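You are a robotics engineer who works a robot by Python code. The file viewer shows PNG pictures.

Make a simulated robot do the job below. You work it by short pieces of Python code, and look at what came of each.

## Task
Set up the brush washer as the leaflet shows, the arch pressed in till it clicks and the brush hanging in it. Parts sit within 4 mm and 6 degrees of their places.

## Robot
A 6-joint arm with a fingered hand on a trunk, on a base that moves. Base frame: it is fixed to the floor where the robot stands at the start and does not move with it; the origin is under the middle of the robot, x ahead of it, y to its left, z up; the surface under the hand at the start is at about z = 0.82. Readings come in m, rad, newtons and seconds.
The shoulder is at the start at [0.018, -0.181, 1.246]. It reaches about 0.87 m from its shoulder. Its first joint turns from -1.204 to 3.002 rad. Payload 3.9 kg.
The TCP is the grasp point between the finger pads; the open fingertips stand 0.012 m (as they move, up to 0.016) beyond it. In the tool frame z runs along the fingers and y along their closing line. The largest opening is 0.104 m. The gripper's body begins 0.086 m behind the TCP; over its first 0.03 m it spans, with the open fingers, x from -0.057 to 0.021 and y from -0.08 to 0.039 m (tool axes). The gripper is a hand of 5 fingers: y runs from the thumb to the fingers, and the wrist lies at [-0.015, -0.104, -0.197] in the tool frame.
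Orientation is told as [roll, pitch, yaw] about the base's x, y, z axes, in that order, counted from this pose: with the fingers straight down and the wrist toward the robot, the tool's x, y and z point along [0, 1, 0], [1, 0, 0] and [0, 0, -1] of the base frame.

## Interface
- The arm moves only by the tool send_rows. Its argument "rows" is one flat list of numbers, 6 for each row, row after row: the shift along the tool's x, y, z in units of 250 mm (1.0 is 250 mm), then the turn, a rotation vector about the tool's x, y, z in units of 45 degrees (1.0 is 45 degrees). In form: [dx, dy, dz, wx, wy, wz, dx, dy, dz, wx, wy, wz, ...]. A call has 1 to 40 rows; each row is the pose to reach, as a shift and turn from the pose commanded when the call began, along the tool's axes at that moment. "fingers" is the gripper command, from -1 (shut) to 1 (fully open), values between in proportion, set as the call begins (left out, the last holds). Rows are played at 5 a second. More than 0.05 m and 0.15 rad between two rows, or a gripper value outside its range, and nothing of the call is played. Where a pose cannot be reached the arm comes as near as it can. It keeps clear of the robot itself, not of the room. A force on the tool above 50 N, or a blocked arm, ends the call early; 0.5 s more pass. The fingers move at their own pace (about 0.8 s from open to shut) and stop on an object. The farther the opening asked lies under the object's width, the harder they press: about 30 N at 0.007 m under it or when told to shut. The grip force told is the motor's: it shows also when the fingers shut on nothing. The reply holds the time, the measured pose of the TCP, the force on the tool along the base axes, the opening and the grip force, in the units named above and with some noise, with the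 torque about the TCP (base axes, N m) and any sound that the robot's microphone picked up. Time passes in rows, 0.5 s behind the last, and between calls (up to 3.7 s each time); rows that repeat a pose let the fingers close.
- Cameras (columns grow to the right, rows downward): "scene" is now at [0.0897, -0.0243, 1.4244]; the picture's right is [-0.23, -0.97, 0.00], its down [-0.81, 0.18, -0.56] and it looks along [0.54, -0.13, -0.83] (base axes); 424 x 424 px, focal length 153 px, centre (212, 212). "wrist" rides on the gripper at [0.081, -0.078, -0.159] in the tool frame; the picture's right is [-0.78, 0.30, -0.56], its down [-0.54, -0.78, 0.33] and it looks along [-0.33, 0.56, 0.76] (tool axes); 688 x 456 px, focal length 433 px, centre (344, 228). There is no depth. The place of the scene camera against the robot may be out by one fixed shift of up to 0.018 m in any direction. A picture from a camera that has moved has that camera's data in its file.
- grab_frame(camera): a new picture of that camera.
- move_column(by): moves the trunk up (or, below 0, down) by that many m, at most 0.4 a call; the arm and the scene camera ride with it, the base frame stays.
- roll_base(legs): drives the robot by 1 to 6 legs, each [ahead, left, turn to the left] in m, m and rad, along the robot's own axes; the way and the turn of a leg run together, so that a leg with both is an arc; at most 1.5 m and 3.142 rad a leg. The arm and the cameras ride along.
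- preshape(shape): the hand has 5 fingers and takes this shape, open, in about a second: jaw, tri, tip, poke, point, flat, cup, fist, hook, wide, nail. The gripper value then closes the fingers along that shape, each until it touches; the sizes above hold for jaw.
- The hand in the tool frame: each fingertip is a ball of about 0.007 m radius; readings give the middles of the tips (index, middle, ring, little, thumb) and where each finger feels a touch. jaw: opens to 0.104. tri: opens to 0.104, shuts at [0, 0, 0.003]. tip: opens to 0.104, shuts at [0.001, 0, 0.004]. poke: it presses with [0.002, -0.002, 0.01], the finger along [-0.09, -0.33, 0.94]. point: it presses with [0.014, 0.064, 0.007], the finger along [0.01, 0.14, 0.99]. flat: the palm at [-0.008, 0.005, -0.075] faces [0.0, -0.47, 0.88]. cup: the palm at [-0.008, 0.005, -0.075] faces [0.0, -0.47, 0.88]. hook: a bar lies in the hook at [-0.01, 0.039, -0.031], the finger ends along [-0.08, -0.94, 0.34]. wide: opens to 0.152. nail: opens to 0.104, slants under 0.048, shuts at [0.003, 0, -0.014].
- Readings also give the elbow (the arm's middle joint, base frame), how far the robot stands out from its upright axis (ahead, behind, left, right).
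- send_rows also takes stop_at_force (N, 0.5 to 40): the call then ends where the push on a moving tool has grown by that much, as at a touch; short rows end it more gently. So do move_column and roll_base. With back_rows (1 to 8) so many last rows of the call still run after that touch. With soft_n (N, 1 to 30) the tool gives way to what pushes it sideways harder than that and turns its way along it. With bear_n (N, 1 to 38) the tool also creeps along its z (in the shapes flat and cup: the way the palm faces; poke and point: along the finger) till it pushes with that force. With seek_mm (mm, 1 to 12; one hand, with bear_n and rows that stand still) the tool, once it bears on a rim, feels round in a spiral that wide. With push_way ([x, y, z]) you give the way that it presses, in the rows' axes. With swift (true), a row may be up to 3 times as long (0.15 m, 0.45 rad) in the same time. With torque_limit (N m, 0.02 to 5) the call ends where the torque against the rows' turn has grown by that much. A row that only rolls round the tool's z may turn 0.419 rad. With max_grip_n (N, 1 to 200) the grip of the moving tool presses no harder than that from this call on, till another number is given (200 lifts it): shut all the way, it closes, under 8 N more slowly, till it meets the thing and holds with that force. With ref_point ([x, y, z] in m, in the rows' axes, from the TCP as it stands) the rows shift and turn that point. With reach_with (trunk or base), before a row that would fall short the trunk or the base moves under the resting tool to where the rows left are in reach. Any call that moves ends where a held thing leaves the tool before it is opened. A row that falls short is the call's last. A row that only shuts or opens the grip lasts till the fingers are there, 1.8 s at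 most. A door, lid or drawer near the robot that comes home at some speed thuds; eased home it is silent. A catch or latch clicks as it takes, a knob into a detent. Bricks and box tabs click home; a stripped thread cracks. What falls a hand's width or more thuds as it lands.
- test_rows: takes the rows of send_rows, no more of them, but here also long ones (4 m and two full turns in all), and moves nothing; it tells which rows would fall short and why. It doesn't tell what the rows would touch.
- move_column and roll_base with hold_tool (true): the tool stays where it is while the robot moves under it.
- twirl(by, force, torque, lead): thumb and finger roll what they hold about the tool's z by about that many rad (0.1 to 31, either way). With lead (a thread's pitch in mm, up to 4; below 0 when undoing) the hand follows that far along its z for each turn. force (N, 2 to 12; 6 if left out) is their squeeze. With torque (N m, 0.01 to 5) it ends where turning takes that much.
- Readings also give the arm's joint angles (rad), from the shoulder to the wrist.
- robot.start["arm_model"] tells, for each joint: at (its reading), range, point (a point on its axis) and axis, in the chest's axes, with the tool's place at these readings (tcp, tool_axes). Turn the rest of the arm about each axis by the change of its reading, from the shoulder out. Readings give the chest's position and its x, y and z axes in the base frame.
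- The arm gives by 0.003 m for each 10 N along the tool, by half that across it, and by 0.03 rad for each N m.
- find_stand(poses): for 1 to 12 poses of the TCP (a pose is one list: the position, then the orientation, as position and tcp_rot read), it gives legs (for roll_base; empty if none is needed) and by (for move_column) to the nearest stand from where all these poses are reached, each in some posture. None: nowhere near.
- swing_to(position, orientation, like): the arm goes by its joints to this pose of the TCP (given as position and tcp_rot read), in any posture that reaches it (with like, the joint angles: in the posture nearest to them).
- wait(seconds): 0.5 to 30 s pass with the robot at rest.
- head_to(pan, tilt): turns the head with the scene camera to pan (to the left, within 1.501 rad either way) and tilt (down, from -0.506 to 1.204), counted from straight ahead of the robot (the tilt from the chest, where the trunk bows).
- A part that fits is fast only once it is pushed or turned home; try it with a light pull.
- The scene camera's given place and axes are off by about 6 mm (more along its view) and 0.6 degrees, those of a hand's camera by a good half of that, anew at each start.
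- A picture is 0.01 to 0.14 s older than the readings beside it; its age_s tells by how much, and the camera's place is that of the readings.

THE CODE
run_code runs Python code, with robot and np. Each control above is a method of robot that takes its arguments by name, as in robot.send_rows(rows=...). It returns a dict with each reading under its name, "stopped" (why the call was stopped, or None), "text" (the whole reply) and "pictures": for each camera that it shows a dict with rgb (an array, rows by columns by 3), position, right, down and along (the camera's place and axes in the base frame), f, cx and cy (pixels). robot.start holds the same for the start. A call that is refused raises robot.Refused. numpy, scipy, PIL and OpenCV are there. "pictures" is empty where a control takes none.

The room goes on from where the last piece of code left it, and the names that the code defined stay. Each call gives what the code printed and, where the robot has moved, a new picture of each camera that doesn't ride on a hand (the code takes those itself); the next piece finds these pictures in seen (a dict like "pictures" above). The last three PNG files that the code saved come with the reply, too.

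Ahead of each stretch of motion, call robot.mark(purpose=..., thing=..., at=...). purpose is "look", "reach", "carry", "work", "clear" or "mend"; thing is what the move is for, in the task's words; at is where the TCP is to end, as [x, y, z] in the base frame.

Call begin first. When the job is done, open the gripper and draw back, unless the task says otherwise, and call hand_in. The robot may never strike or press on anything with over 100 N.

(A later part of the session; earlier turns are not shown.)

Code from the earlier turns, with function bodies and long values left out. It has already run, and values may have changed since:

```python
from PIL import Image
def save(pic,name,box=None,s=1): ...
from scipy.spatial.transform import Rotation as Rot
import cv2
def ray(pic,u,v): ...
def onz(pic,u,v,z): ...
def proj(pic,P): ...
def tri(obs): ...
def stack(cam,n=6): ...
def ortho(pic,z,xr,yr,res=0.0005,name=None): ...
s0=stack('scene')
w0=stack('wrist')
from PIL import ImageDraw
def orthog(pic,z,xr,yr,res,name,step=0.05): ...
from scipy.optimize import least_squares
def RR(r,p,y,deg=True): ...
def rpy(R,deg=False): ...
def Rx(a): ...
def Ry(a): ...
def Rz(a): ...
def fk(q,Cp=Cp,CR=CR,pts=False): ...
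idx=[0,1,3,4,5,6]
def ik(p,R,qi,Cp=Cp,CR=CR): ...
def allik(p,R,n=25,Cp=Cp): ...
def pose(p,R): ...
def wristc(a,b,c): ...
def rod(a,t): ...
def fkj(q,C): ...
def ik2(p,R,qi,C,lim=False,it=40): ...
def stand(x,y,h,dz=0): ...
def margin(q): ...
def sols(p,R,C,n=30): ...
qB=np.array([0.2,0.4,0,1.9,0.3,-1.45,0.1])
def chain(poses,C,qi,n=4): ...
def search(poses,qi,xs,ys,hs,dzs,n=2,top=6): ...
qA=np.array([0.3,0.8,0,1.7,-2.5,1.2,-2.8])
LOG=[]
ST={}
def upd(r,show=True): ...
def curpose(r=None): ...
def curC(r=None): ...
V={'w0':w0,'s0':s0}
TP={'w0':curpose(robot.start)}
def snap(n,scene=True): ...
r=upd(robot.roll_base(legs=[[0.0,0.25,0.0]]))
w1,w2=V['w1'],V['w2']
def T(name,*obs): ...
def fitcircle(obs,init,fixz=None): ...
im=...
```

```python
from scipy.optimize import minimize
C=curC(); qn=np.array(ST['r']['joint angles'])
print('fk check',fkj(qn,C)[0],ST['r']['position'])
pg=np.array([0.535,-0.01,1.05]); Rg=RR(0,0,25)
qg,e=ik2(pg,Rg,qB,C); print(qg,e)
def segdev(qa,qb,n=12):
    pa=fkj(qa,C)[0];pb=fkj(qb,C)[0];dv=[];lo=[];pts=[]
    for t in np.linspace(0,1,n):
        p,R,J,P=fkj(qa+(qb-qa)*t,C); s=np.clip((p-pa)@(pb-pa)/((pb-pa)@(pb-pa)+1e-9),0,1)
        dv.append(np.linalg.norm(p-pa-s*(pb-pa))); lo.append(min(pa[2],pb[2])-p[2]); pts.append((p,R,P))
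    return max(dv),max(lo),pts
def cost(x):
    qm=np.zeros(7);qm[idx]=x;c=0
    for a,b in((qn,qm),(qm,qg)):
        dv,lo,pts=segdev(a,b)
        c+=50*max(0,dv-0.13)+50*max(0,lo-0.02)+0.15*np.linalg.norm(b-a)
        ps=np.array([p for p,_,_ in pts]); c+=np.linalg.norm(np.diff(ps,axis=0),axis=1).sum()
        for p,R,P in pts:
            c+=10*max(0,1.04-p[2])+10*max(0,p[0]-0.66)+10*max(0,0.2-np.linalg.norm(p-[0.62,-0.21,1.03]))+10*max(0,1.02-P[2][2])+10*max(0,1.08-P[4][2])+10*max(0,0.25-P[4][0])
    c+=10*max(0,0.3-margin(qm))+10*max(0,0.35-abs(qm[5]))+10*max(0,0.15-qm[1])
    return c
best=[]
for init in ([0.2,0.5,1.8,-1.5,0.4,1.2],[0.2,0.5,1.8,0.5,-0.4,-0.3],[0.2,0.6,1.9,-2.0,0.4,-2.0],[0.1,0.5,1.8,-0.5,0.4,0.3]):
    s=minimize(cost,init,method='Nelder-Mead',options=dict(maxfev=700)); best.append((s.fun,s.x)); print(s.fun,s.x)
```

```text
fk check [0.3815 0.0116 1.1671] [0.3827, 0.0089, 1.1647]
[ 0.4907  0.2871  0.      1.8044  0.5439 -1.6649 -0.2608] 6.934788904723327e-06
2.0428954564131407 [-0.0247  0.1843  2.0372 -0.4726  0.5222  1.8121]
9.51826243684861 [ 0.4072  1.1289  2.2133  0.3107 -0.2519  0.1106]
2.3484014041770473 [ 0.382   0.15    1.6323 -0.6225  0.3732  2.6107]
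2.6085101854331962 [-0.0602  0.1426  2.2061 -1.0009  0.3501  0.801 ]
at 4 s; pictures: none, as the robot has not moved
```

```python
def show(qs):
    for a,b in zip(qs[:-1],qs[1:]):
        dv,lo,pts=segdev(a,b,9); print('dev %.3f sink %.3f'%(dv,lo))
        for p,R,P in pts: print('  tcp',p.round(2),'z',R[:,2].round(1),'cam',(p+R@[0.081,-0.078,-0.159]).round(2),'elb',P[2].round(2),'wr',P[4].round(2))
qm=np.zeros(7);qm[idx]=best[0][1]
show([qn,qm,qg])
pm,Rm,_,_=fkj(qm,C)
print(robot.find_stand(poses=[pose(pm,Rm)])['text'])
```

```text
dev 0.122 sink 0.000
  tcp [0.38 0.01 1.17] z [ 0.  0. -1.] cam [0.3  0.09 1.33] elb [ 0.12 -0.2   1.19] wr [ 0.28 -0.    1.36]
  tcp [0.37 0.1  1.18] z [-0.1  0.6 -0.8] cam [0.33 0.09 1.37] elb [ 0.12 -0.18  1.16] wr [ 0.28 -0.    1.35]
  tcp [0.36 0.17 1.22] z [-0.1  0.9 -0.3] cam [0.36 0.05 1.37] elb [ 0.12 -0.16  1.13] wr [ 0.28 -0.    1.33]
  tcp [0.36 0.2  1.27] z [0.1 1.  0.2] cam [0.39 0.02 1.33] elb [ 0.11 -0.13  1.1 ] wr [ 0.29 -0.01  1.32]
  tcp [0.37 0.2  1.3 ] z [0.4 0.8 0.5] cam [0.39 0.01 1.26] elb [ 0.1  -0.11  1.08] wr [ 0.29 -0.01  1.29]
  tcp [0.39 0.18 1.32] z [0.7 0.6 0.4] cam [0.36 0.03 1.19] elb [ 0.08 -0.08  1.06] wr [ 0.3  -0.02  1.27]
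  tcp [0.4  0.16 1.32] z [0.8 0.6 0.2] cam [0.3  0.07 1.18] elb [ 0.07 -0.05  1.04] wr [ 0.3  -0.02  1.24]
  tcp [0.41 0.14 1.32] z [0.7 0.7 0.1] cam [0.26 0.07 1.21] elb [ 0.05 -0.02  1.03] wr [ 0.31 -0.02  1.2 ]
  tcp [0.42 0.1  1.31] z [0.5 0.8 0.3] cam [0.26 0.03 1.24] elb [0.03 0.01 1.02] wr [ 0.31 -0.02  1.16]
dev 0.119 sink 0.000
  tcp [0.42 0.1  1.31] z [0.5 0.8 0.3] cam [0.26 0.03 1.24] elb [0.03 0.01 1.02] wr [ 0.31 -0.02  1.16]
  tcp [0.49 0.06 1.29] z [0.7 0.7 0.2] cam [0.3  0.03 1.25] elb [0.05 0.01 1.02] wr [ 0.33 -0.02  1.16]
  tcp [0.54 0.02 1.26] z [0.9 0.5 0. ] cam [0.35 0.03 1.26] elb [0.07 0.   1.03] wr [ 0.34 -0.03  1.17]
  tcp [ 0.58 -0.01  1.22] z [ 0.9  0.4 -0.2] cam [0.39 0.03 1.25] elb [ 0.09 -0.    1.03] wr [ 0.36 -0.04  1.18]
  tcp [ 0.6  -0.02  1.17] z [ 0.8  0.3 -0.5] cam [0.43 0.03 1.24] elb [ 0.11 -0.    1.04] wr [ 0.38 -0.05  1.19]
  tcp [ 0.61 -0.02  1.13] z [ 0.6  0.2 -0.7] cam [0.45 0.04 1.23] elb [ 0.13 -0.01  1.05] wr [ 0.4  -0.05  1.2 ]
  tcp [ 0.59 -0.02  1.09] z [ 0.4  0.2 -0.9] cam [0.46 0.04 1.21] elb [ 0.15 -0.01  1.06] wr [ 0.42 -0.06  1.22]
  tcp [ 0.57 -0.01  1.06] z [ 0.2  0.1 -1. ] cam [0.45 0.04 1.21] elb [ 0.17 -0.02  1.07] wr [ 0.43 -0.06  1.23]
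  tcp [ 0.53 -0.01  1.05] z [ 0. -0. -1.] cam [0.43 0.03 1.21] elb [ 0.19 -0.02  1.08] wr [ 0.45 -0.07  1.25]
legs: []
by: 0.0
at 4 s; pictures: scene
```

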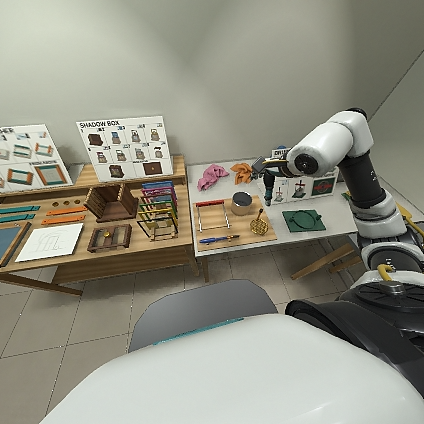

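```python
robot.mark(purpose='reach',thing='cup',at=[0.550,-0.029,0.899])
r=upd(robot.swing_to(position=pm.tolist(),orientation=rpy(Rm).tolist(),like=qm.tolist()))
if np.abs(np.array(r['joint angles'])-qm).max()<0.6:
    r=upd(robot.swing_to(position=pg.tolist(),orientation=rpy(Rg).tolist(),like=qg.tolist()))
    r=upd(robot.preshape(shape='wide')); print(r['text'])
    snap('3'); save(V['w3'],'w3.png',s=2)
```

```text
Traceback (most recent call last):
  File "code16", line 3, in <module>
    r=upd(robot.swing_to(position=pm.tolist(),orientation=rpy(Rm).tolist(),like=qm.tolist()))
          ~~~~~~~~~~~~~~^^^^^^^^^^^^^^^^^^^^^^^^^^^^^^^^^^^^^^^^^^^^^^^^^^^^^^^^^^^^^^^^^^^^
Refused: it found no way there; nothing moved
at 4 s; pictures: scene
```

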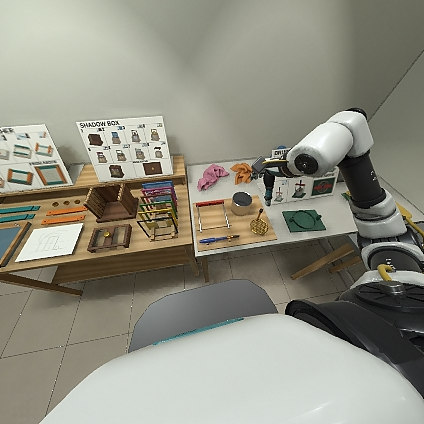

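```python
CMD={'p':np.array(ST['r']['position']),'R':curpose()[1]}
def torows(poses,base=None):
    p0,Rb=base or (CMD['p'],CMD['R']); rows=[]; prev=np.zeros(3)
    for p,R in poses:
        rv=Rot.from_matrix(Rb.T@R).as_rotvec(); a=np.linalg.norm(rv)
        if a>1e-6:
            c=[rv*(1+2*np.pi*k/a) for k in(-2,-1,0,1)]; rv=min(c,key=lambda x:np.linalg.norm(x-prev))
        prev=rv
        rows+=list(Rb.T@(np.array(p)-p0)/0.25)+list(rv/(np.pi/4))
    return [float(x) for x in rows]
def jposes(qs,n,C): 
    out=[]
    for a,b in zip(qs[:-1],qs[1:]):
        for t in np.linspace(0,1,n+1)[1:]: out.append(fkj(a+(b-a)*t,C)[:2])
    return out
r=robot.test_rows(rows=torows(jposes([qn,qm],30,C))); print(r['text']); print({k:v for k,v in r.items() if k!='text'})
r=robot.test_rows(rows=torows([(pg,Rg)])); print(r['text'])
r=robot.test_rows(rows=torows([(pg,RR(0,0,0)),([0.55,-0.029,0.899],RR(0,0,0))])); print(r['text'])
r=robot.test_rows(rows=torows([(pg,RR(0,0,-10)),([0.55,-0.029,0.899],RR(0,0,-10))])); print(r['text'])
```

```text
every row is in reach
fingertips at the last pose, as now bent (base frame): [[0.441, 0.076, 1.358], [0.456, 0.072, 1.35], [0.468, 0.064, 1.34], [0.47, 0.046, 1.325], [0.404, 0.131, 1.261]]
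{'stopped': None, 'every row is in reach': '', 'fingertips at the last pose, as now bent (base frame)': [[0.441, 0.076, 1.358], [0.456, 0.072, 1.35], [0.468, 0.064, 1.34], [0.47, 0.046, 1.325], [0.404, 0.131, 1.261]], 'pictures': {}}
would fall short: row 1 (row 1: joint 6 at its end (1 is at the shoulder); short by 0.104 m and 0.227 rad; another posture of the arm reaches the last pose; with reach_with the robot looks for a place from which the rows are in reach)
fingertips at the last pose, as now bent (base frame): [[0.585, 0.02, 1.049], [0.593, 0.005, 1.048], [0.6, -0.01, 1.052], [0.605, -0.024, 1.071], [0.481, -0.034, 1.05]]
would fall short: row 1, 2 (row 1: joint 6 at its end (1 is at the shoulder); short by 0.025 m and 0.0 rad; another posture of the arm reaches the last pose; with reach_with the robot looks for a place from which the rows are in reach)
fingertips at the last pose, as now bent (base frame): [[0.608, -0.022, 0.898], [0.609, -0.039, 0.897], [0.609, -0.056, 0.901], [0.607, -0.071, 0.92], [0.491, -0.028, 0.899]]
every row is in reach
fingertips at the last pose, as now bent (base frame): [[0.608, -0.033, 0.898], [0.606, -0.049, 0.897], [0.603, -0.066, 0.901], [0.599, -0.081, 0.92], [0.492, -0.018, 0.899]]
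at 4 s; pictures: scene
```

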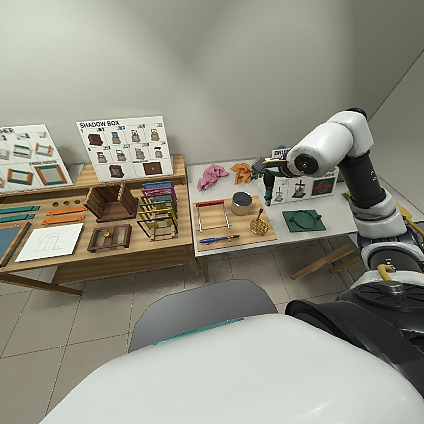

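```python
from scipy.interpolate import CubicSpline
def resample(poses,dmax=0.04,amax=0.135,ease=True):
    ps=np.array([p for p,_ in poses]); Rs=Rot.from_matrix(np.array([R for _,R in poses]))
    dp=np.linalg.norm(np.diff(ps,axis=0),axis=1); da=(Rs[1:]*Rs[:-1].inv()).magnitude()
    s=np.r_[0,np.cumsum(np.maximum(np.maximum(dp/dmax,da/amax),1e-9))]
    L=s[-1]
    if ease and L>2:
        n=int(np.ceil(L+1.0)); w=np.ones(n); w[0]=0.5; w[-1]=0.5; t=np.cumsum(w)/w.sum()*L
    else:
        n=max(1,int(np.ceil(L))); t=np.linspace(0,L,n+1)[1:]
    t=np.minimum(t,L)
    from scipy.spatial.transform import Slerp
    sl=Slerp(s,Rs)
    return [(np.array([np.interp(x,s,ps[:,k]) for k in range(3)]),sl(x).as_matrix()) for x in t]
pg=np.array([0.545,-0.025,1.0]); qg,e=ik2(pg,Rg,qB,C)
qm=np.array([0.05,0.3,0,2.0,-0.45,0.5,1.3])
cs=CubicSpline([0,0.6,1],[qn,qm,qg],bc_type='natural')
ts=np.linspace(0,1,300); P=[fkj(cs(t),C) for t in ts]
off=CMD['p']-P[0][0]
poses=[(a[0]+off*(1-t),a[1]) for a,t in zip(P,ts)]
for t,a in list(zip(ts,P))[::20]: print(cs(t).round(2),a[0].round(2),a[1][:,2].round(1),'elb',a[3][2].round(2))
rs=resample(poses,0.045,0.145); print(len(rs))
sub=rs[::-2][::-1]
print(robot.test_rows(rows=torows(sub+[([0.55,-0.029,0.899],Rg),([0.5,-0.05,1.05],Rg),([0.40,-0.34,1.05],Rg),([0.40,-0.34,0.9],Rg),([0.45,-0.3,1.0],RR(0,0,0))]))['text'])
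```

```text
[ 0.45  0.95  0.    2.27 -2.18  1.78 -2.58] [0.38 0.01 1.17] [ 0.  0. -1.] elb [ 0.12 -0.2   1.19]
[ 0.37  0.86  0.    2.25 -1.98  1.7  -1.93] [0.36 0.1  1.16] [-0.1  0.6 -0.8] elb [ 0.12 -0.18  1.15]
[ 0.3   0.76  0.    2.22 -1.78  1.61 -1.31] [0.35 0.16 1.18] [-0.   0.9 -0.4] elb [ 0.11 -0.16  1.13]
[ 0.23  0.68  0.    2.2  -1.58  1.51 -0.72] [0.34 0.19 1.21] [0.2 1.  0. ] elb [ 0.1  -0.13  1.1 ]
[ 0.16  0.59  0.    2.17 -1.39  1.4  -0.17] [0.34 0.2  1.23] [0.4 0.9 0.2] elb [ 0.08 -0.11  1.08]
[ 0.11  0.51  0.    2.14 -1.19  1.27  0.31] [0.34 0.2  1.25] [0.6 0.8 0.2] elb [ 0.07 -0.09  1.06]
[ 0.07  0.44  0.    2.11 -1.    1.12  0.72] [0.35 0.19 1.28] [0.7 0.7 0.1] elb [ 0.06 -0.07  1.05]
[ 0.05  0.38  0.    2.08 -0.81  0.94  1.03] [0.37 0.17 1.3 ] [0.7 0.8 0.1] elb [ 0.05 -0.05  1.04]
[ 0.04  0.33  0.    2.04 -0.63  0.73  1.23] [0.41 0.13 1.31] [0.7 0.8 0.1] elb [ 0.05 -0.04  1.03]
[ 0.05  0.3   0.    2.   -0.44  0.49  1.3 ] [0.46 0.08 1.31] [0.7 0.7 0.1] elb [ 0.06 -0.03  1.03]
[ 0.08  0.28  0.    1.95 -0.27  0.21  1.24] [0.52 0.03 1.28] [0.8 0.6 0.1] elb [ 0.07 -0.02  1.03]
[ 0.14  0.27  0.    1.9  -0.1  -0.1   1.06] [ 0.57 -0.01  1.22] [ 0.9  0.4 -0.2] elb [ 0.08 -0.01  1.03]
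[ 0.2   0.27  0.    1.85  0.07 -0.44  0.79] [ 0.61 -0.03  1.15] [ 0.8  0.3 -0.5] elb [ 0.1  -0.01  1.04]
[ 0.28  0.27  0.    1.79  0.24 -0.79  0.44] [ 0.61 -0.04  1.08] [ 0.6  0.2 -0.8] elb [ 0.13 -0.02  1.05]
[ 0.37  0.29  0.    1.74  0.4  -1.16  0.06] [ 0.59 -0.03  1.03] [ 0.3  0.1 -1. ] elb [ 0.15 -0.02  1.06]
57
every row is in reach
fingertips at the last pose, as now bent (base frame): [[0.508, -0.294, 0.999], [0.509, -0.311, 0.998], [0.509, -0.328, 1.002], [0.507, -0.343, 1.021], [0.391, -0.3, 1.0]]
at 4 s; pictures: scene
```

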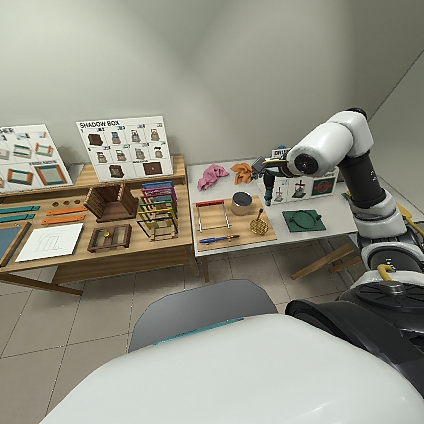

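```python
for qm_,tm in [([0.05,0.35,0,2.0,-0.3,0.5,0.3],0.6),([0.0,0.4,0,1.95,-0.2,0.3,0.0],0.6),([0.0,0.4,0,1.95,-0.5,0.4,0.4],0.6),([-0.05,0.4,0,1.95,-0.3,0.2,0.4],0.65),([-0.05,0.45,0,1.95,-0.8,0.5,0.0],0.5)]:
    cs=CubicSpline([0,tm,1],[qn,qm_,qg],bc_type='natural')
    P=[fkj(cs(t),C) for t in ts]; poses=[(a[0]+off*(1-t),a[1]) for a,t in zip(P,ts)]
    ps=np.array([p for p,_ in poses])
    print(qm_,len(resample(poses,0.045,0.145)),'len %.2f'%np.linalg.norm(np.diff(ps,axis=0),axis=1).sum(),ps.min(0),ps.max(0),'leaf %.2f'%np.linalg.norm(ps-[0.62,-0.21,1.03],axis=1).min())
```

```text
[0.05, 0.35, 0, 2.0, -0.3, 0.5, 0.3] 49 len 0.95 [ 0.3044 -0.0497  1.    ] [0.612  0.1987 1.3376] leaf 0.17
[0.0, 0.4, 0, 1.95, -0.2, 0.3, 0.0] 48 len 0.90 [ 0.3144 -0.0671  0.9997] [0.5972 0.1894 1.3248] leaf 0.15
[0.0, 0.4, 0, 1.95, -0.5, 0.4, 0.4] 49 len 0.83 [ 0.3403 -0.0798  1.    ] [0.5998 0.1878 1.2737] leaf 0.14
[-0.05, 0.4, 0, 1.95, -0.3, 0.2, 0.4] 49 len 0.81 [ 0.3251 -0.0752  0.9987] [0.5873 0.1892 1.2665] leaf 0.14
[-0.05, 0.45, 0, 1.95, -0.8, 0.5, 0.0] 48 len 0.79 [ 0.3588 -0.1043  0.9969] [0.5843 0.1805 1.2474] leaf 0.11
at 4 s; pictures: none, as the robot has not moved
```

```python
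def send(poses,show=True,**kw):
    r=robot.send_rows(rows=torows(poses),**kw); upd(r,show)
    if r['stopped']: 
        print(r['text']); CMD['p'],CMD['R']=curpose(r)
    else: CMD['p'],CMD['R']=np.array(poses[-1][0],float),poses[-1][1]
    return r
cs=CubicSpline([0,0.6,1],[qn,[0.0,0.4,0,1.95,-0.2,0.3,0.0],qg],bc_type='natural')
P=[fkj(cs(t),C) for t in ts]; poses=[(a[0]+off*(1-t),a[1]) for a,t in zip(P,ts)]
rs=resample(poses,0.045,0.145)
tt=robot.test_rows(rows=torows(rs[::-2][::-1]+[([0.55,-0.029,0.899],Rg),([0.5,-0.05,1.05],Rg),([0.40,-0.34,1.05],Rg),([0.40,-0.34,0.9],Rg)]))['text']; print(tt)
if tt.startswith('every'):
    robot.mark(purpose='reach',thing='cup',at=[0.550,-0.029,0.899])
    r=send(rs[:40]); print(r['text'])
    if not r['stopped'] and r['joint angles'][5]<0 and abs(r['joint angles'][4])<1.2:
        upd(robot.preshape(shape='wide'),False); snap('3a',False)
        r=send(rs[40:]); print(r['text']); snap('3'); save(V['w3'],'w3.png',s=2); save(V['w3a'],'w3a.png',s=2)
```

```text
every row is in reach
fingertips at the last pose, as now bent (base frame): [[0.45, -0.309, 0.899], [0.458, -0.324, 0.898], [0.465, -0.34, 0.902], [0.47, -0.354, 0.921], [0.347, -0.364, 0.9]]
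{'t': 13.3, 'stopped': None, 'position': [0.5887, -0.0665, 1.1126], 'tcp_rot': [-0.318, -0.945, 0.279], 'wrist_force': [0.1, -0.2, -0.9], 'ft_torque': [0.02, 0.0, 0.01], 'grip_width': 0.1035, 'grasp_force': 0.1, 'joint angles': [0.113, 0.335, 0.0, 1.864, 0.129, -0.354, 0.028], 'robot x, y, heading': [-0.0036, 0.2548, 0.001]}
t: 13.3
position: [0.5887, -0.0665, 1.1126]
tcp_rot: [-0.318, -0.945, 0.279]
wrist_force: [0.1, -0.2, -0.9]
ft_torque: [0.02, 0.0, 0.01]
grip_width: 0.1035
grasp_force: 0.1
shape: jaw
fingertips: [[0.0056, 0.058, 0.0037], [-0.0102, 0.0584, 0.004], [-0.0282, 0.059, 0.0003], [-0.0426, 0.0574, -0.019], [-0.001, -0.0593, 0.0021]]
joint angles: [0.113, 0.335, 0.0, 1.864, 0.129, -0.354, 0.028]
elbow: [0.0748, -0.0359, 1.0419]
joints allow a turn about the tool's z of: [3.142, -2.793]
trunk travel left (down, up): [-0.449, 0.008]
robot x, y, heading: [-0.0036, 0.2548, 0.001]
stands out: [0.635, 0.284, 0.284, 0.375]
chest position: [-0.0301, 0.2493, 1.3447]
chest axes: [[1.0, 0.0029, -0.0009], [-0.0029, 1.0, 0.0027], [0.0009, -0.0027, 1.0]]
head pan, tilt: [-0.229, 0.944]
{'t': 16.3, 'stopped': None, 'position': [0.5456, -0.0242, 1.0019], 'tcp_rot': [0.006, 0.001, 0.436], 'wrist_force': [-0.7, -0.1, -0.2], 'ft_torque': [0.04, 0.03, -0.01], 'grip_width': 0.1512, 'grasp_force': 0.0, 'joint angles': [0.449, 0.297, 0.0, 1.696, 0.55, -1.532, -0.326], 'robot x, y, heading': [-0.0036, 0.2548, 0.001]}
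t: 16.3
position: [0.5456, -0.0242, 1.0019]
tcp_rot: [0.006, 0.001, 0.436]
wrist_force: [-0.7, -0.1, -0.2]
ft_torque: [0.04, 0.03, -0.01]
grip_width: 0.1512
grasp_force: 0.0
shape: wide
fingertips: [[0.006, 0.0835, -0.0128], [-0.0106, 0.0831, -0.013], [-0.0287, 0.0827, -0.0172], [-0.0449, 0.0754, -0.0365], [0.0008, -0.0827, -0.0155]]
joint angles: [0.449, 0.297, 0.0, 1.696, 0.55, -1.532, -0.326]
elbow: [0.1755, -0.0243, 1.0787]
joints allow a turn about the tool's z of: [2.443, -1.222]
trunk travel left (down, up): [-0.449, 0.008]
robot x, y, heading: [-0.0036, 0.2548, 0.001]
stands out: [0.643, 0.284, 0.284, 0.381]
chest position: [-0.028, 0.249, 1.3453]
chest axes: [[1.0, 0.0029, -0.0015], [-0.0029, 1.0, 0.0027], [0.0015, -0.0026, 1.0]]
head pan, tilt: [-0.229, 0.944]
at 16 s; pictures: scene, w3.png, w3a.png
```

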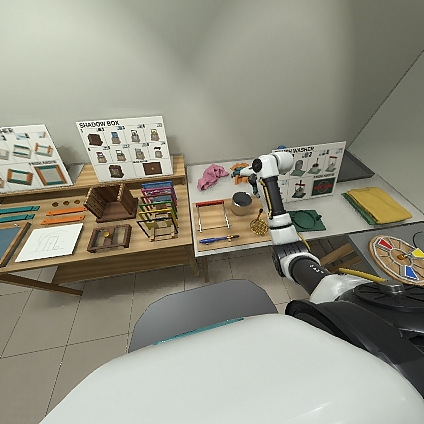

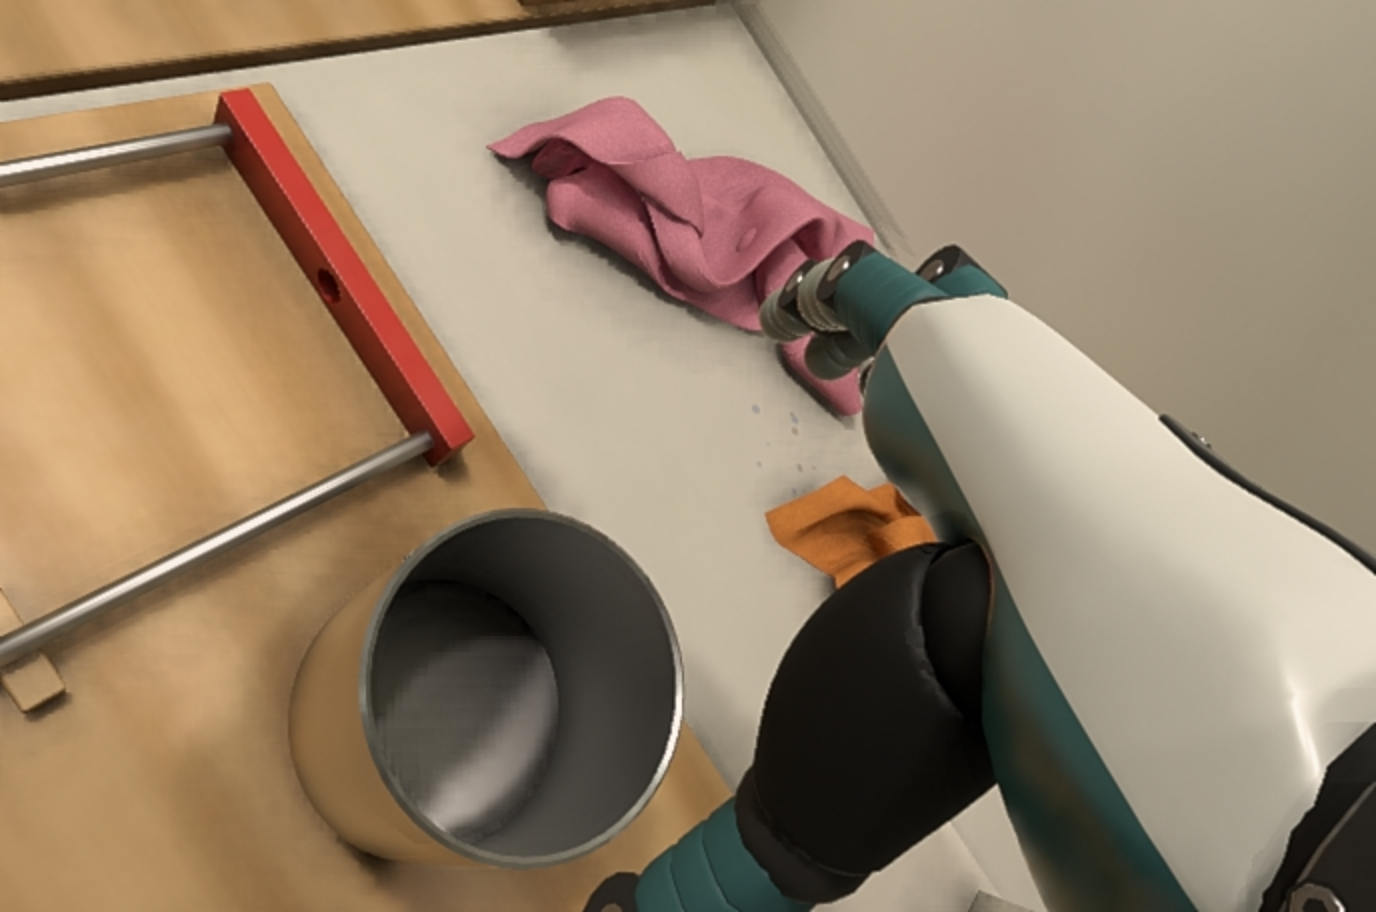

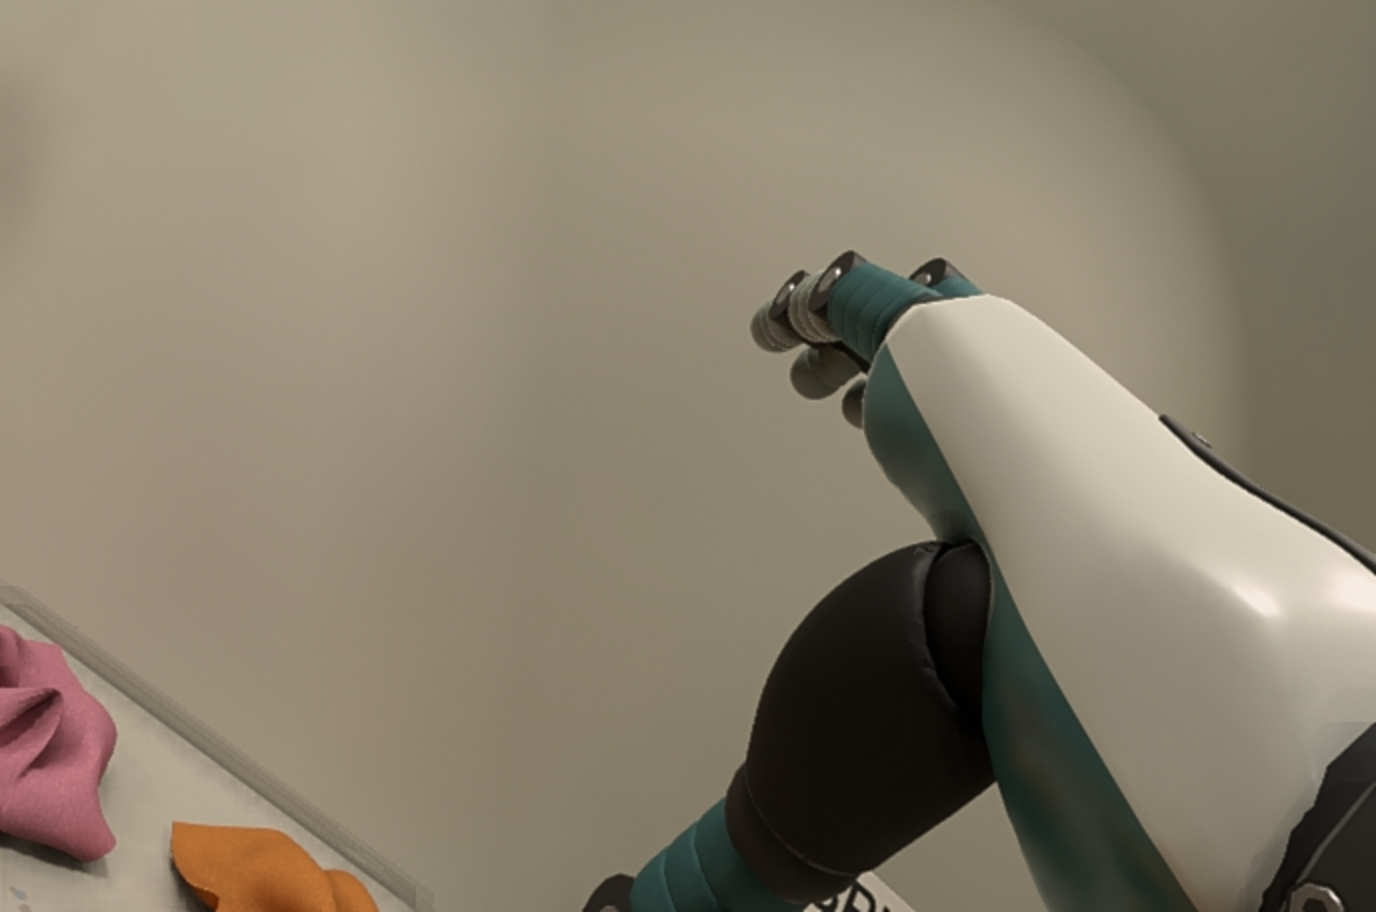

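```python
RAW={k:dict(v) for k,v in V.items()}
def camR(p):
    M=np.array([p['right'],p['down'],p['along']]).T; u,_,v=np.linalg.svd(M); return u@v
for k in ('w0','w1','w2','w3'):
    p,R=TP[k]; print(k,R.T@(V[k]['position']-p),(R.T@camR(V[k])).round(4).ravel())
def montage(items,name,half=16,s=8,cols=6):
    n=len(items); rows=(n+cols-1)//cols; Wd=2*half*s
    im=Image.new('RGB',(cols*Wd,rows*Wd)); d=ImageDraw.Draw(im)
    for i,(lab,k,u,v) in enumerate(items):
        M=np.array([[1/s,0,u-half-0.5+0.5/s],[0,1/s,v-half-0.5+0.5/s]])
        c=cv2.warpAffine(np.asarray(V[k]['rgb'],np.float32),M,(Wd,Wd),flags=cv2.INTER_CUBIC|cv2.WARP_INVERSE_MAP)
        x,y=(i%cols)*Wd,(i//cols)*Wd
        im.paste(Image.fromarray(np.clip(c,0,255).astype(np.uint8)),(x,y))
        cx,cy=x+Wd/2,y+Wd/2
        d.ellipse([cx-2,cy-2,cx+2,cy+2],fill=(0,255,255)); d.text((x+2,y+2),lab+' '+k,fill=(0,255,0)); d.rectangle([x,y,x+Wd,y+Wd],outline='white')
    im.save(name)
OBS={'matFR':{'w0':(471,245),'w1':(415,324),'w2':(717,529)},
'matNR':{'w0':(72,739),'w1':(66,757)},
'knob':{'w0':(110,260),'w1':(98,386),'w2':(614,683)},
'sockL':{'w0':(476,666),'w1':(404,696),'w2':(770,886)},
'leafBL':{'w0':(454,400),'w1':(398,460),'w2':(714,656)},
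'matFL':{'w2':(233,161),'w3':(270,82)},
'barTL':{'w2':(239,180),'w3':(247,88)},
'barUL':{'w2':(226,193),'w3':(220,92)},
'barTR':{'w2':(472,357),'w3':(474,436)},
'barUR':{'w2':(463,369),'w3':(449,449)},
'pink':{'w2':(378,144),'w3':(486,147)},
'orange':{'w1':(365,116),'w2':(655,337),'w3':(765,515)},
'spot1':{'w1':(334,37),'w2':(624,265),'w3':(756,409)},
'spot2':{'w1':(349,64),'w2':(639,302),'w3':(759,464)},
'railR':{'w2':(334,569),'w3':(64,690)},
'railR2':{'w2':(324,582),'w3':(24,712)},
'hole':{'w2':(345,293),'w3':(329,286)},
}
montage([(n,k,u/2,v/2) for n,o in OBS.items() for k,(u,v) in o.items()],'m.png',half=12,s=8,cols=8)
```

```text
w0 [ 0.0815 -0.0789 -0.1594] [-0.7764 -0.534  -0.3346  0.2968 -0.7782  0.5534 -0.556   0.3304  0.7627]
w1 [ 0.0814 -0.0794 -0.1572] [-0.776  -0.5342 -0.3352  0.2957 -0.7777  0.5548 -0.5571  0.3314  0.7615]
w2 [ 0.0801 -0.0793 -0.1585] [-0.7771 -0.5349 -0.3318  0.2959 -0.7757  0.5575 -0.5555  0.335   0.761 ]
w3 [ 0.0809 -0.0785 -0.1581] [-0.775  -0.5358 -0.3351  0.2958 -0.7761  0.5569 -0.5585  0.3324  0.76  ]
at 16 s; pictures: m.png
```

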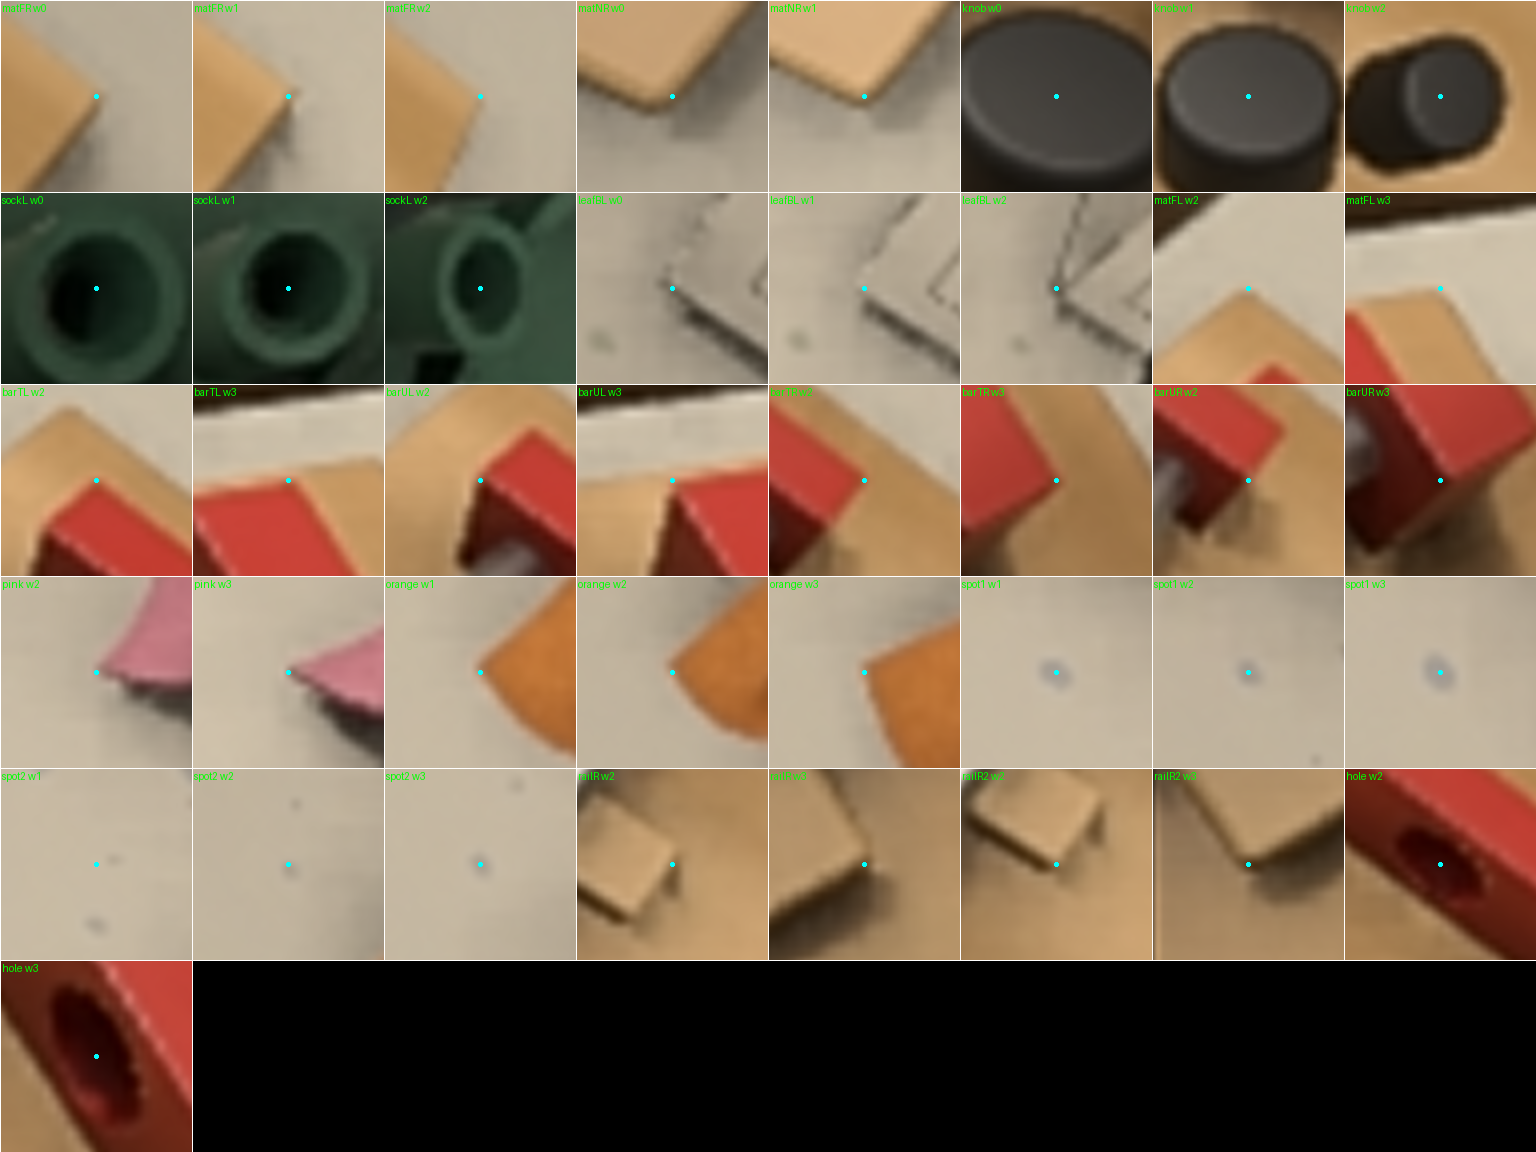

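```python
OBS.update({'matFR':{'w0':(472.5,245),'w1':(416,324),'w2':(717,529)},
'matNR':{'w0':(68.5,741),'w1':(65.5,758)},
'knob':{'w0':(111,259),'w1':(99,385),'w2':(617.5,682)},
'sockL':{'w0':(477.7,668.7),'w1':(405.7,696.5),'w2':(772,885)},
'spot3':{'w0':(436,413),'w1':(381.5,473),'w2':(705,670)},
'spot2':{'w1':(349,79),'w2':(639.3,303),'w3':(759,464)},
'barUR':{'w2':(463,369),'w3':(451.5,449)},'barTL':{'w2':(239,180),'w3':(247.7,87.5)},
'orange':{'w1':(365,115.5),'w2':(654.5,336),'w3':(765,514)},
'railR':{'w2':(334.5,567),'w3':(65.5,687.5)},'railR2':{'w2':(323.5,582),'w3':(24.5,711.5)},
'spot4':{'w0':(306,645),'w1':(264,675)},'spot5':{'w0':(253,653),'w1':(219,683)}})
OBS.pop('leafBL',None)
TABLE=['spot1','spot2','spot3','spot4','spot5']; MAT=['matFR','matNR','matFL']
CAL={'w':np.zeros(6),'s':np.zeros(6)}
def corr(pic,x):
    M=camR(pic); p=dict(pic); p['position']=np.array(pic['position'])+M@x[:3]
    M=M@Rot.from_rotvec(x[3:]).as_matrix(); p['right'],p['down'],p['along']=M.T; return p
def applycal():
    for k in V:
        if k not in RAW: RAW[k]=dict(V[k])
        V[k]=corr(RAW[k],CAL[k[0]])
def BA(verbose=True):
    for k in V:
        if k not in RAW: RAW[k]=dict(V[k])
    names=list(OBS); views=sorted({k for o in OBS.values() for k in o})
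    P0=[tri([(V[k],u/2,v/2) for k,(u,v) in OBS[n].items()])[0] for n in names]
    def f(x):
        cw,cs_=x[:6],x[6:12]; zt,zm=x[12:14]; P=x[14:].reshape(-1,3)
        cams={k:corr(RAW[k],cw if k[0]=='w' else cs_) for k in views}; out=[]
        for n,p in zip(names,P):
            for k,(u,v) in OBS[n].items(): out+=list((proj(cams[k],p)-[u/2,v/2])/0.4)
            if n in TABLE: out.append((p[2]-zt)/0.0002)
            if n in MAT: out.append((p[2]-zm)/0.0004)
        out+=list(cw[:3]/0.002)+list(cw[3:]/0.004)+list(cs_[:3]/0.009)+list(cs_[3:]/0.007)
        return np.array(out)
    s=least_squares(f,np.r_[CAL['w'],CAL['s'],0.82,0.823,np.ravel(P0)],loss='soft_l1',x_scale=0.001)
    CAL['w'],CAL['s']=s.x[:6],s.x[6:12]; applycal()
    sd=np.sqrt(np.diag(np.linalg.inv(s.jac.T@s.jac)))
    print('cal',s.x[:14],'\nsd',sd[:14],'rms',np.sqrt(np.mean(s.fun**2)))
    PP=dict(zip(names,s.x[14:].reshape(-1,3)))
    if verbose:
        for i,n in enumerate(names): print(n,PP[n],sd[14+3*i:17+3*i],np.round([np.linalg.norm(proj(V[k],PP[n])-[u/2,v/2]) for k,(u,v) in OBS[n].items()],1))
    return PP
PP=BA()
print('cuprim',fitcircle([('w3',[(358,700),(520,508),(684,690),(530,868),(410,555),(640,572),(650,790),(410,815)]),('w1',[(98,75),(252,200),(158,271)]),('w2',[(492,460),(566,388),(659,483),(584,563)]),('w0',[(295,65),(185,141)])],[0.55,-0.03,0.91,0.05]))
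save(V['s3'],'a.png',(265,135,355,215),12)
```

```text
cal [-0.0001  0.0003 -0.0001 -0.0006 -0.0029 -0.0089  0.     -0.     -0.      0.     -0.      0.      0.8152  0.8253] 
sd [0.0015 0.0014 0.0017 0.0014 0.0017 0.0012 0.009  0.009  0.009  0.007  0.007  0.007  0.0023 0.0025] rms 0.6203166081898092
matFR [ 0.6262 -0.1692  0.8252] [0.0015 0.0011 0.0025] [0.1 0.4 0.3]
matNR [ 0.3285 -0.1521  0.8253] [0.0011 0.001  0.0025] [0.2 0.3]
knob [ 0.4433 -0.0844  0.9424] [0.0012 0.001  0.0022] [0.4 0.9 0.1]
sockL [ 0.4111 -0.2689  0.8585] [0.0013 0.0012 0.0026] [0.1 0.5 0.3]
matFL [0.6498 0.2281 0.8254] [0.0013 0.0014 0.0025] [0.5 0.2]
barTL [0.6236 0.2115 0.8513] [0.0011 0.0012 0.0026] [0. 0.]
barUL [0.6122 0.2119 0.8514] [0.0012 0.0012 0.0027] [0.8 0.3]
barTR [0.6172 0.049  0.8467] [0.0021 0.0011 0.0041] [0.7 0.3]
barUR [0.6066 0.0494 0.8448] [0.0019 0.0011 0.0039] [0.4 0.2]
pink [0.7385 0.1758 0.8156] [0.0023 0.0015 0.0034] [0.3 0.2]
orange [ 0.751  -0.0641  0.8156] [0.0019 0.0012 0.0026] [0.2 0.4 0. ]
spot1 [ 0.7921 -0.0163  0.8152] [0.0016 0.0013 0.0023] [0.6 0.3 0.3]
spot2 [ 0.7692 -0.0413  0.8152] [0.0016 0.0012 0.0023] [0.4 0.2 0.2]
railR [0.4621 0.0496 0.8287] [0.001  0.001  0.0028] [0.1 0. ]
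railR2 [0.4508 0.0497 0.8305] [0.001  0.001  0.0029] [0.7 0.2]
hole [0.609  0.1313 0.8374] [0.0013 0.0012 0.003 ] [0.1 0.1]
spot3 [ 0.5294 -0.2017  0.8152] [0.0014 0.0011 0.0023] [0.3 0.3 0.1]
spot4 [ 0.3979 -0.2068  0.8152] [0.0012 0.001  0.0023] [0.1 0.2]
spot5 [ 0.3852 -0.19    0.8152] [0.0012 0.001  0.0023] [0.2 0.2]
cuprim (array([ 0.5475, -0.0286,  0.9173,  0.0514]), np.float64(0.0013847854723536834))
at 16 s; pictures: a.png
```

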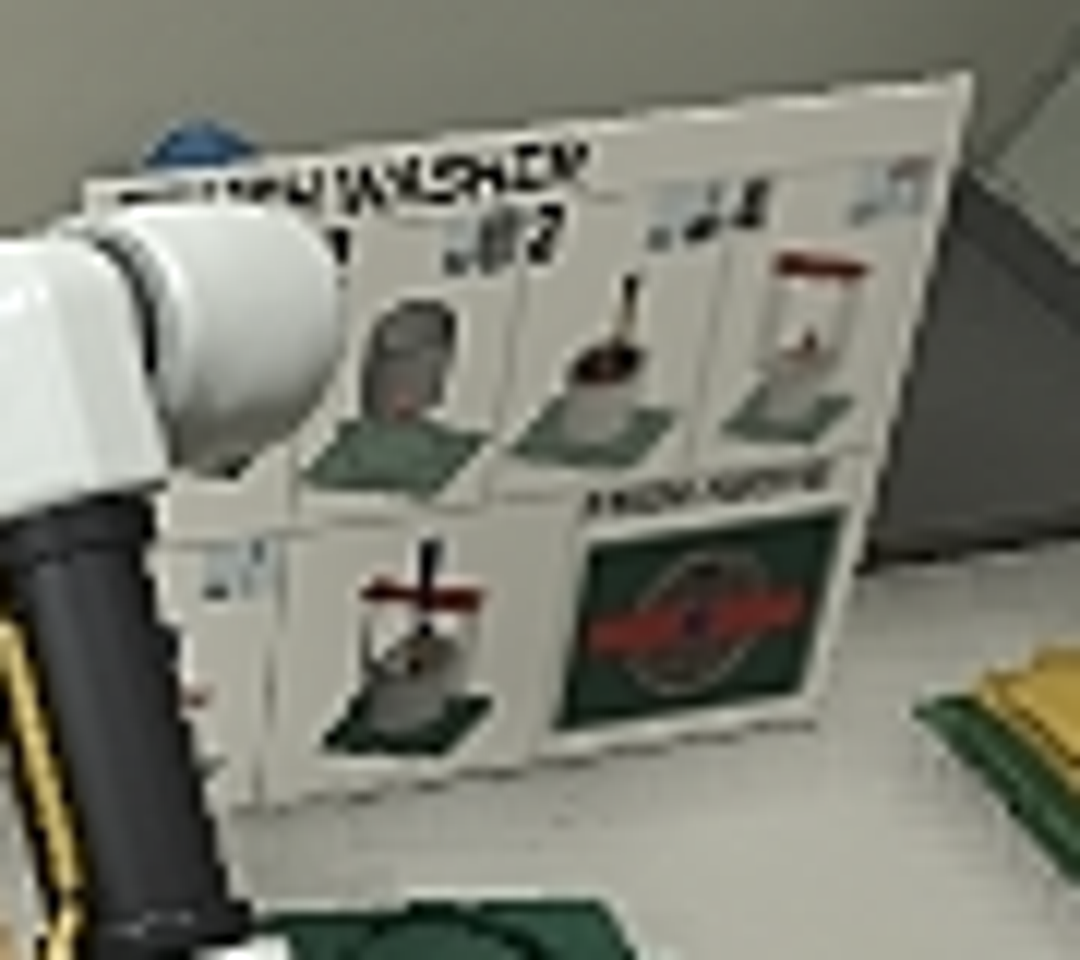

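```python
from scipy.spatial.transform import Slerp
def path(way,dmax=0.03,amax=0.12,blend=0.0,ease=True):
    pts=[(CMD['p'],CMD['R'])]+[(np.array(p,float),R) for p,R in way]
    dense=[]
    for (a,Ra),(b,Rb) in zip(pts[:-1],pts[1:]):
        rv=Rot.from_matrix(Rb@Ra.T).as_rotvec(); n=max(2,int(np.linalg.norm(b-a)/0.002),int(np.linalg.norm(rv)/0.008))
        for t in np.linspace(0,1,n,endpoint=False): dense.append((a+(b-a)*t,Rot.from_rotvec(rv*t).as_matrix()@Ra))
    dense.append(pts[-1])
    if blend>0:
        k=int(blend/0.002); N=len(dense); ps=np.array([p for p,_ in dense]); Rs=np.array([R for _,R in dense]); out=[]
        for i in range(N):
            h=min(k,i,N-1-i); u,_,v=np.linalg.svd(Rs[i-h:i+h+1].mean(0)); out.append((ps[i-h:i+h+1].mean(0),u@v))
        dense=out
    return resample(dense,dmax,amax,ease)
def hold(n): return [(CMD['p'],CMD['R'])]*n
def touches(r):
    for l in r['text'].split('\n'):
        if l.split(':')[0] not in ('t','position','tcp_rot','wrist_force','ft_torque','grip_width','grasp_force','shape','joint angles','trunk travel left (down, up)','robot x, y, heading','stands out','chest position','chest axes','head pan, tilt'): print('   ',l)
robot.mark(purpose='reach',thing='cup',at=[0.5458,-0.025,0.895])
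r=send(path([([0.5458,-0.025,0.895],Rg)],0.022),fingers=0.75); touches(r)
snap('4',False)
if not r['stopped'] and np.linalg.norm(r['wrist_force'])<3:
    r=send(hold(4),fingers=-1,max_grip_n=16); touches(r)
snap('5'); save(V['w4'],'w4.png',s=1.5); save(V['w5'],'w5.png',s=2)
```

```text
{'t': 17.9, 'stopped': None, 'position': [0.5457, -0.0237, 0.8974], 'tcp_rot': [0.008, 0.0, 0.433], 'wrist_force': [-0.1, 0.0, -0.1], 'ft_torque': [-0.01, -0.01, 0.03], 'grip_width': 0.1324, 'grasp_force': 0.0, 'joint angles': [0.368, 0.244, 0.0, 1.48, 0.52, -1.269, -0.457], 'robot x, y, heading': [-0.0036, 0.2548, 0.001]}
    fingertips: [[0.0062, 0.0685, -0.0036], [-0.0108, 0.0708, -0.0041], [-0.0278, 0.0736, -0.0088], [-0.0429, 0.0699, -0.03], [-0.0006, -0.0689, -0.0045]]
    elbow: [0.1532, -0.0092, 1.0584]
    joints allow a turn about the tool's z of: [2.618, -1.222]
{'t': 19.9, 'stopped': None, 'position': [0.5447, -0.0244, 0.8989], 'tcp_rot': [0.005, 0.0, 0.433], 'wrist_force': [-1.1, -0.1, 2.9], 'ft_torque': [-0.03, -0.03, -0.01], 'grip_width': 0.1006, 'grasp_force': 15.7, 'joint angles': [0.368, 0.244, 0.0, 1.484, 0.52, -1.271, -0.456], 'robot x, y, heading': [-0.0036, 0.2548, 0.001]}
    mean force: [-0.46, -0.11, 0.94]
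    fingertips: [[0.007, 0.0616, 0.0002], [-0.0116, 0.0592, 0.0038], [-0.0272, 0.0552, -0.0002], [-0.0431, 0.055, -0.0183], [0.0003, -0.059, 0.0019]]
    touch: [[0.0067, 0.0523, -0.0215], [-0.0109, 0.0544, 0.0043], [-0.0252, 0.0509, 0.0], -, [0.0006, -0.0474, -0.0208]]
    elbow: [0.1532, -0.0092, 1.0584]
    joints allow a turn about the tool's z of: [2.618, -1.222]
at 20 s; pictures: scene, w4.png, w5.png
```

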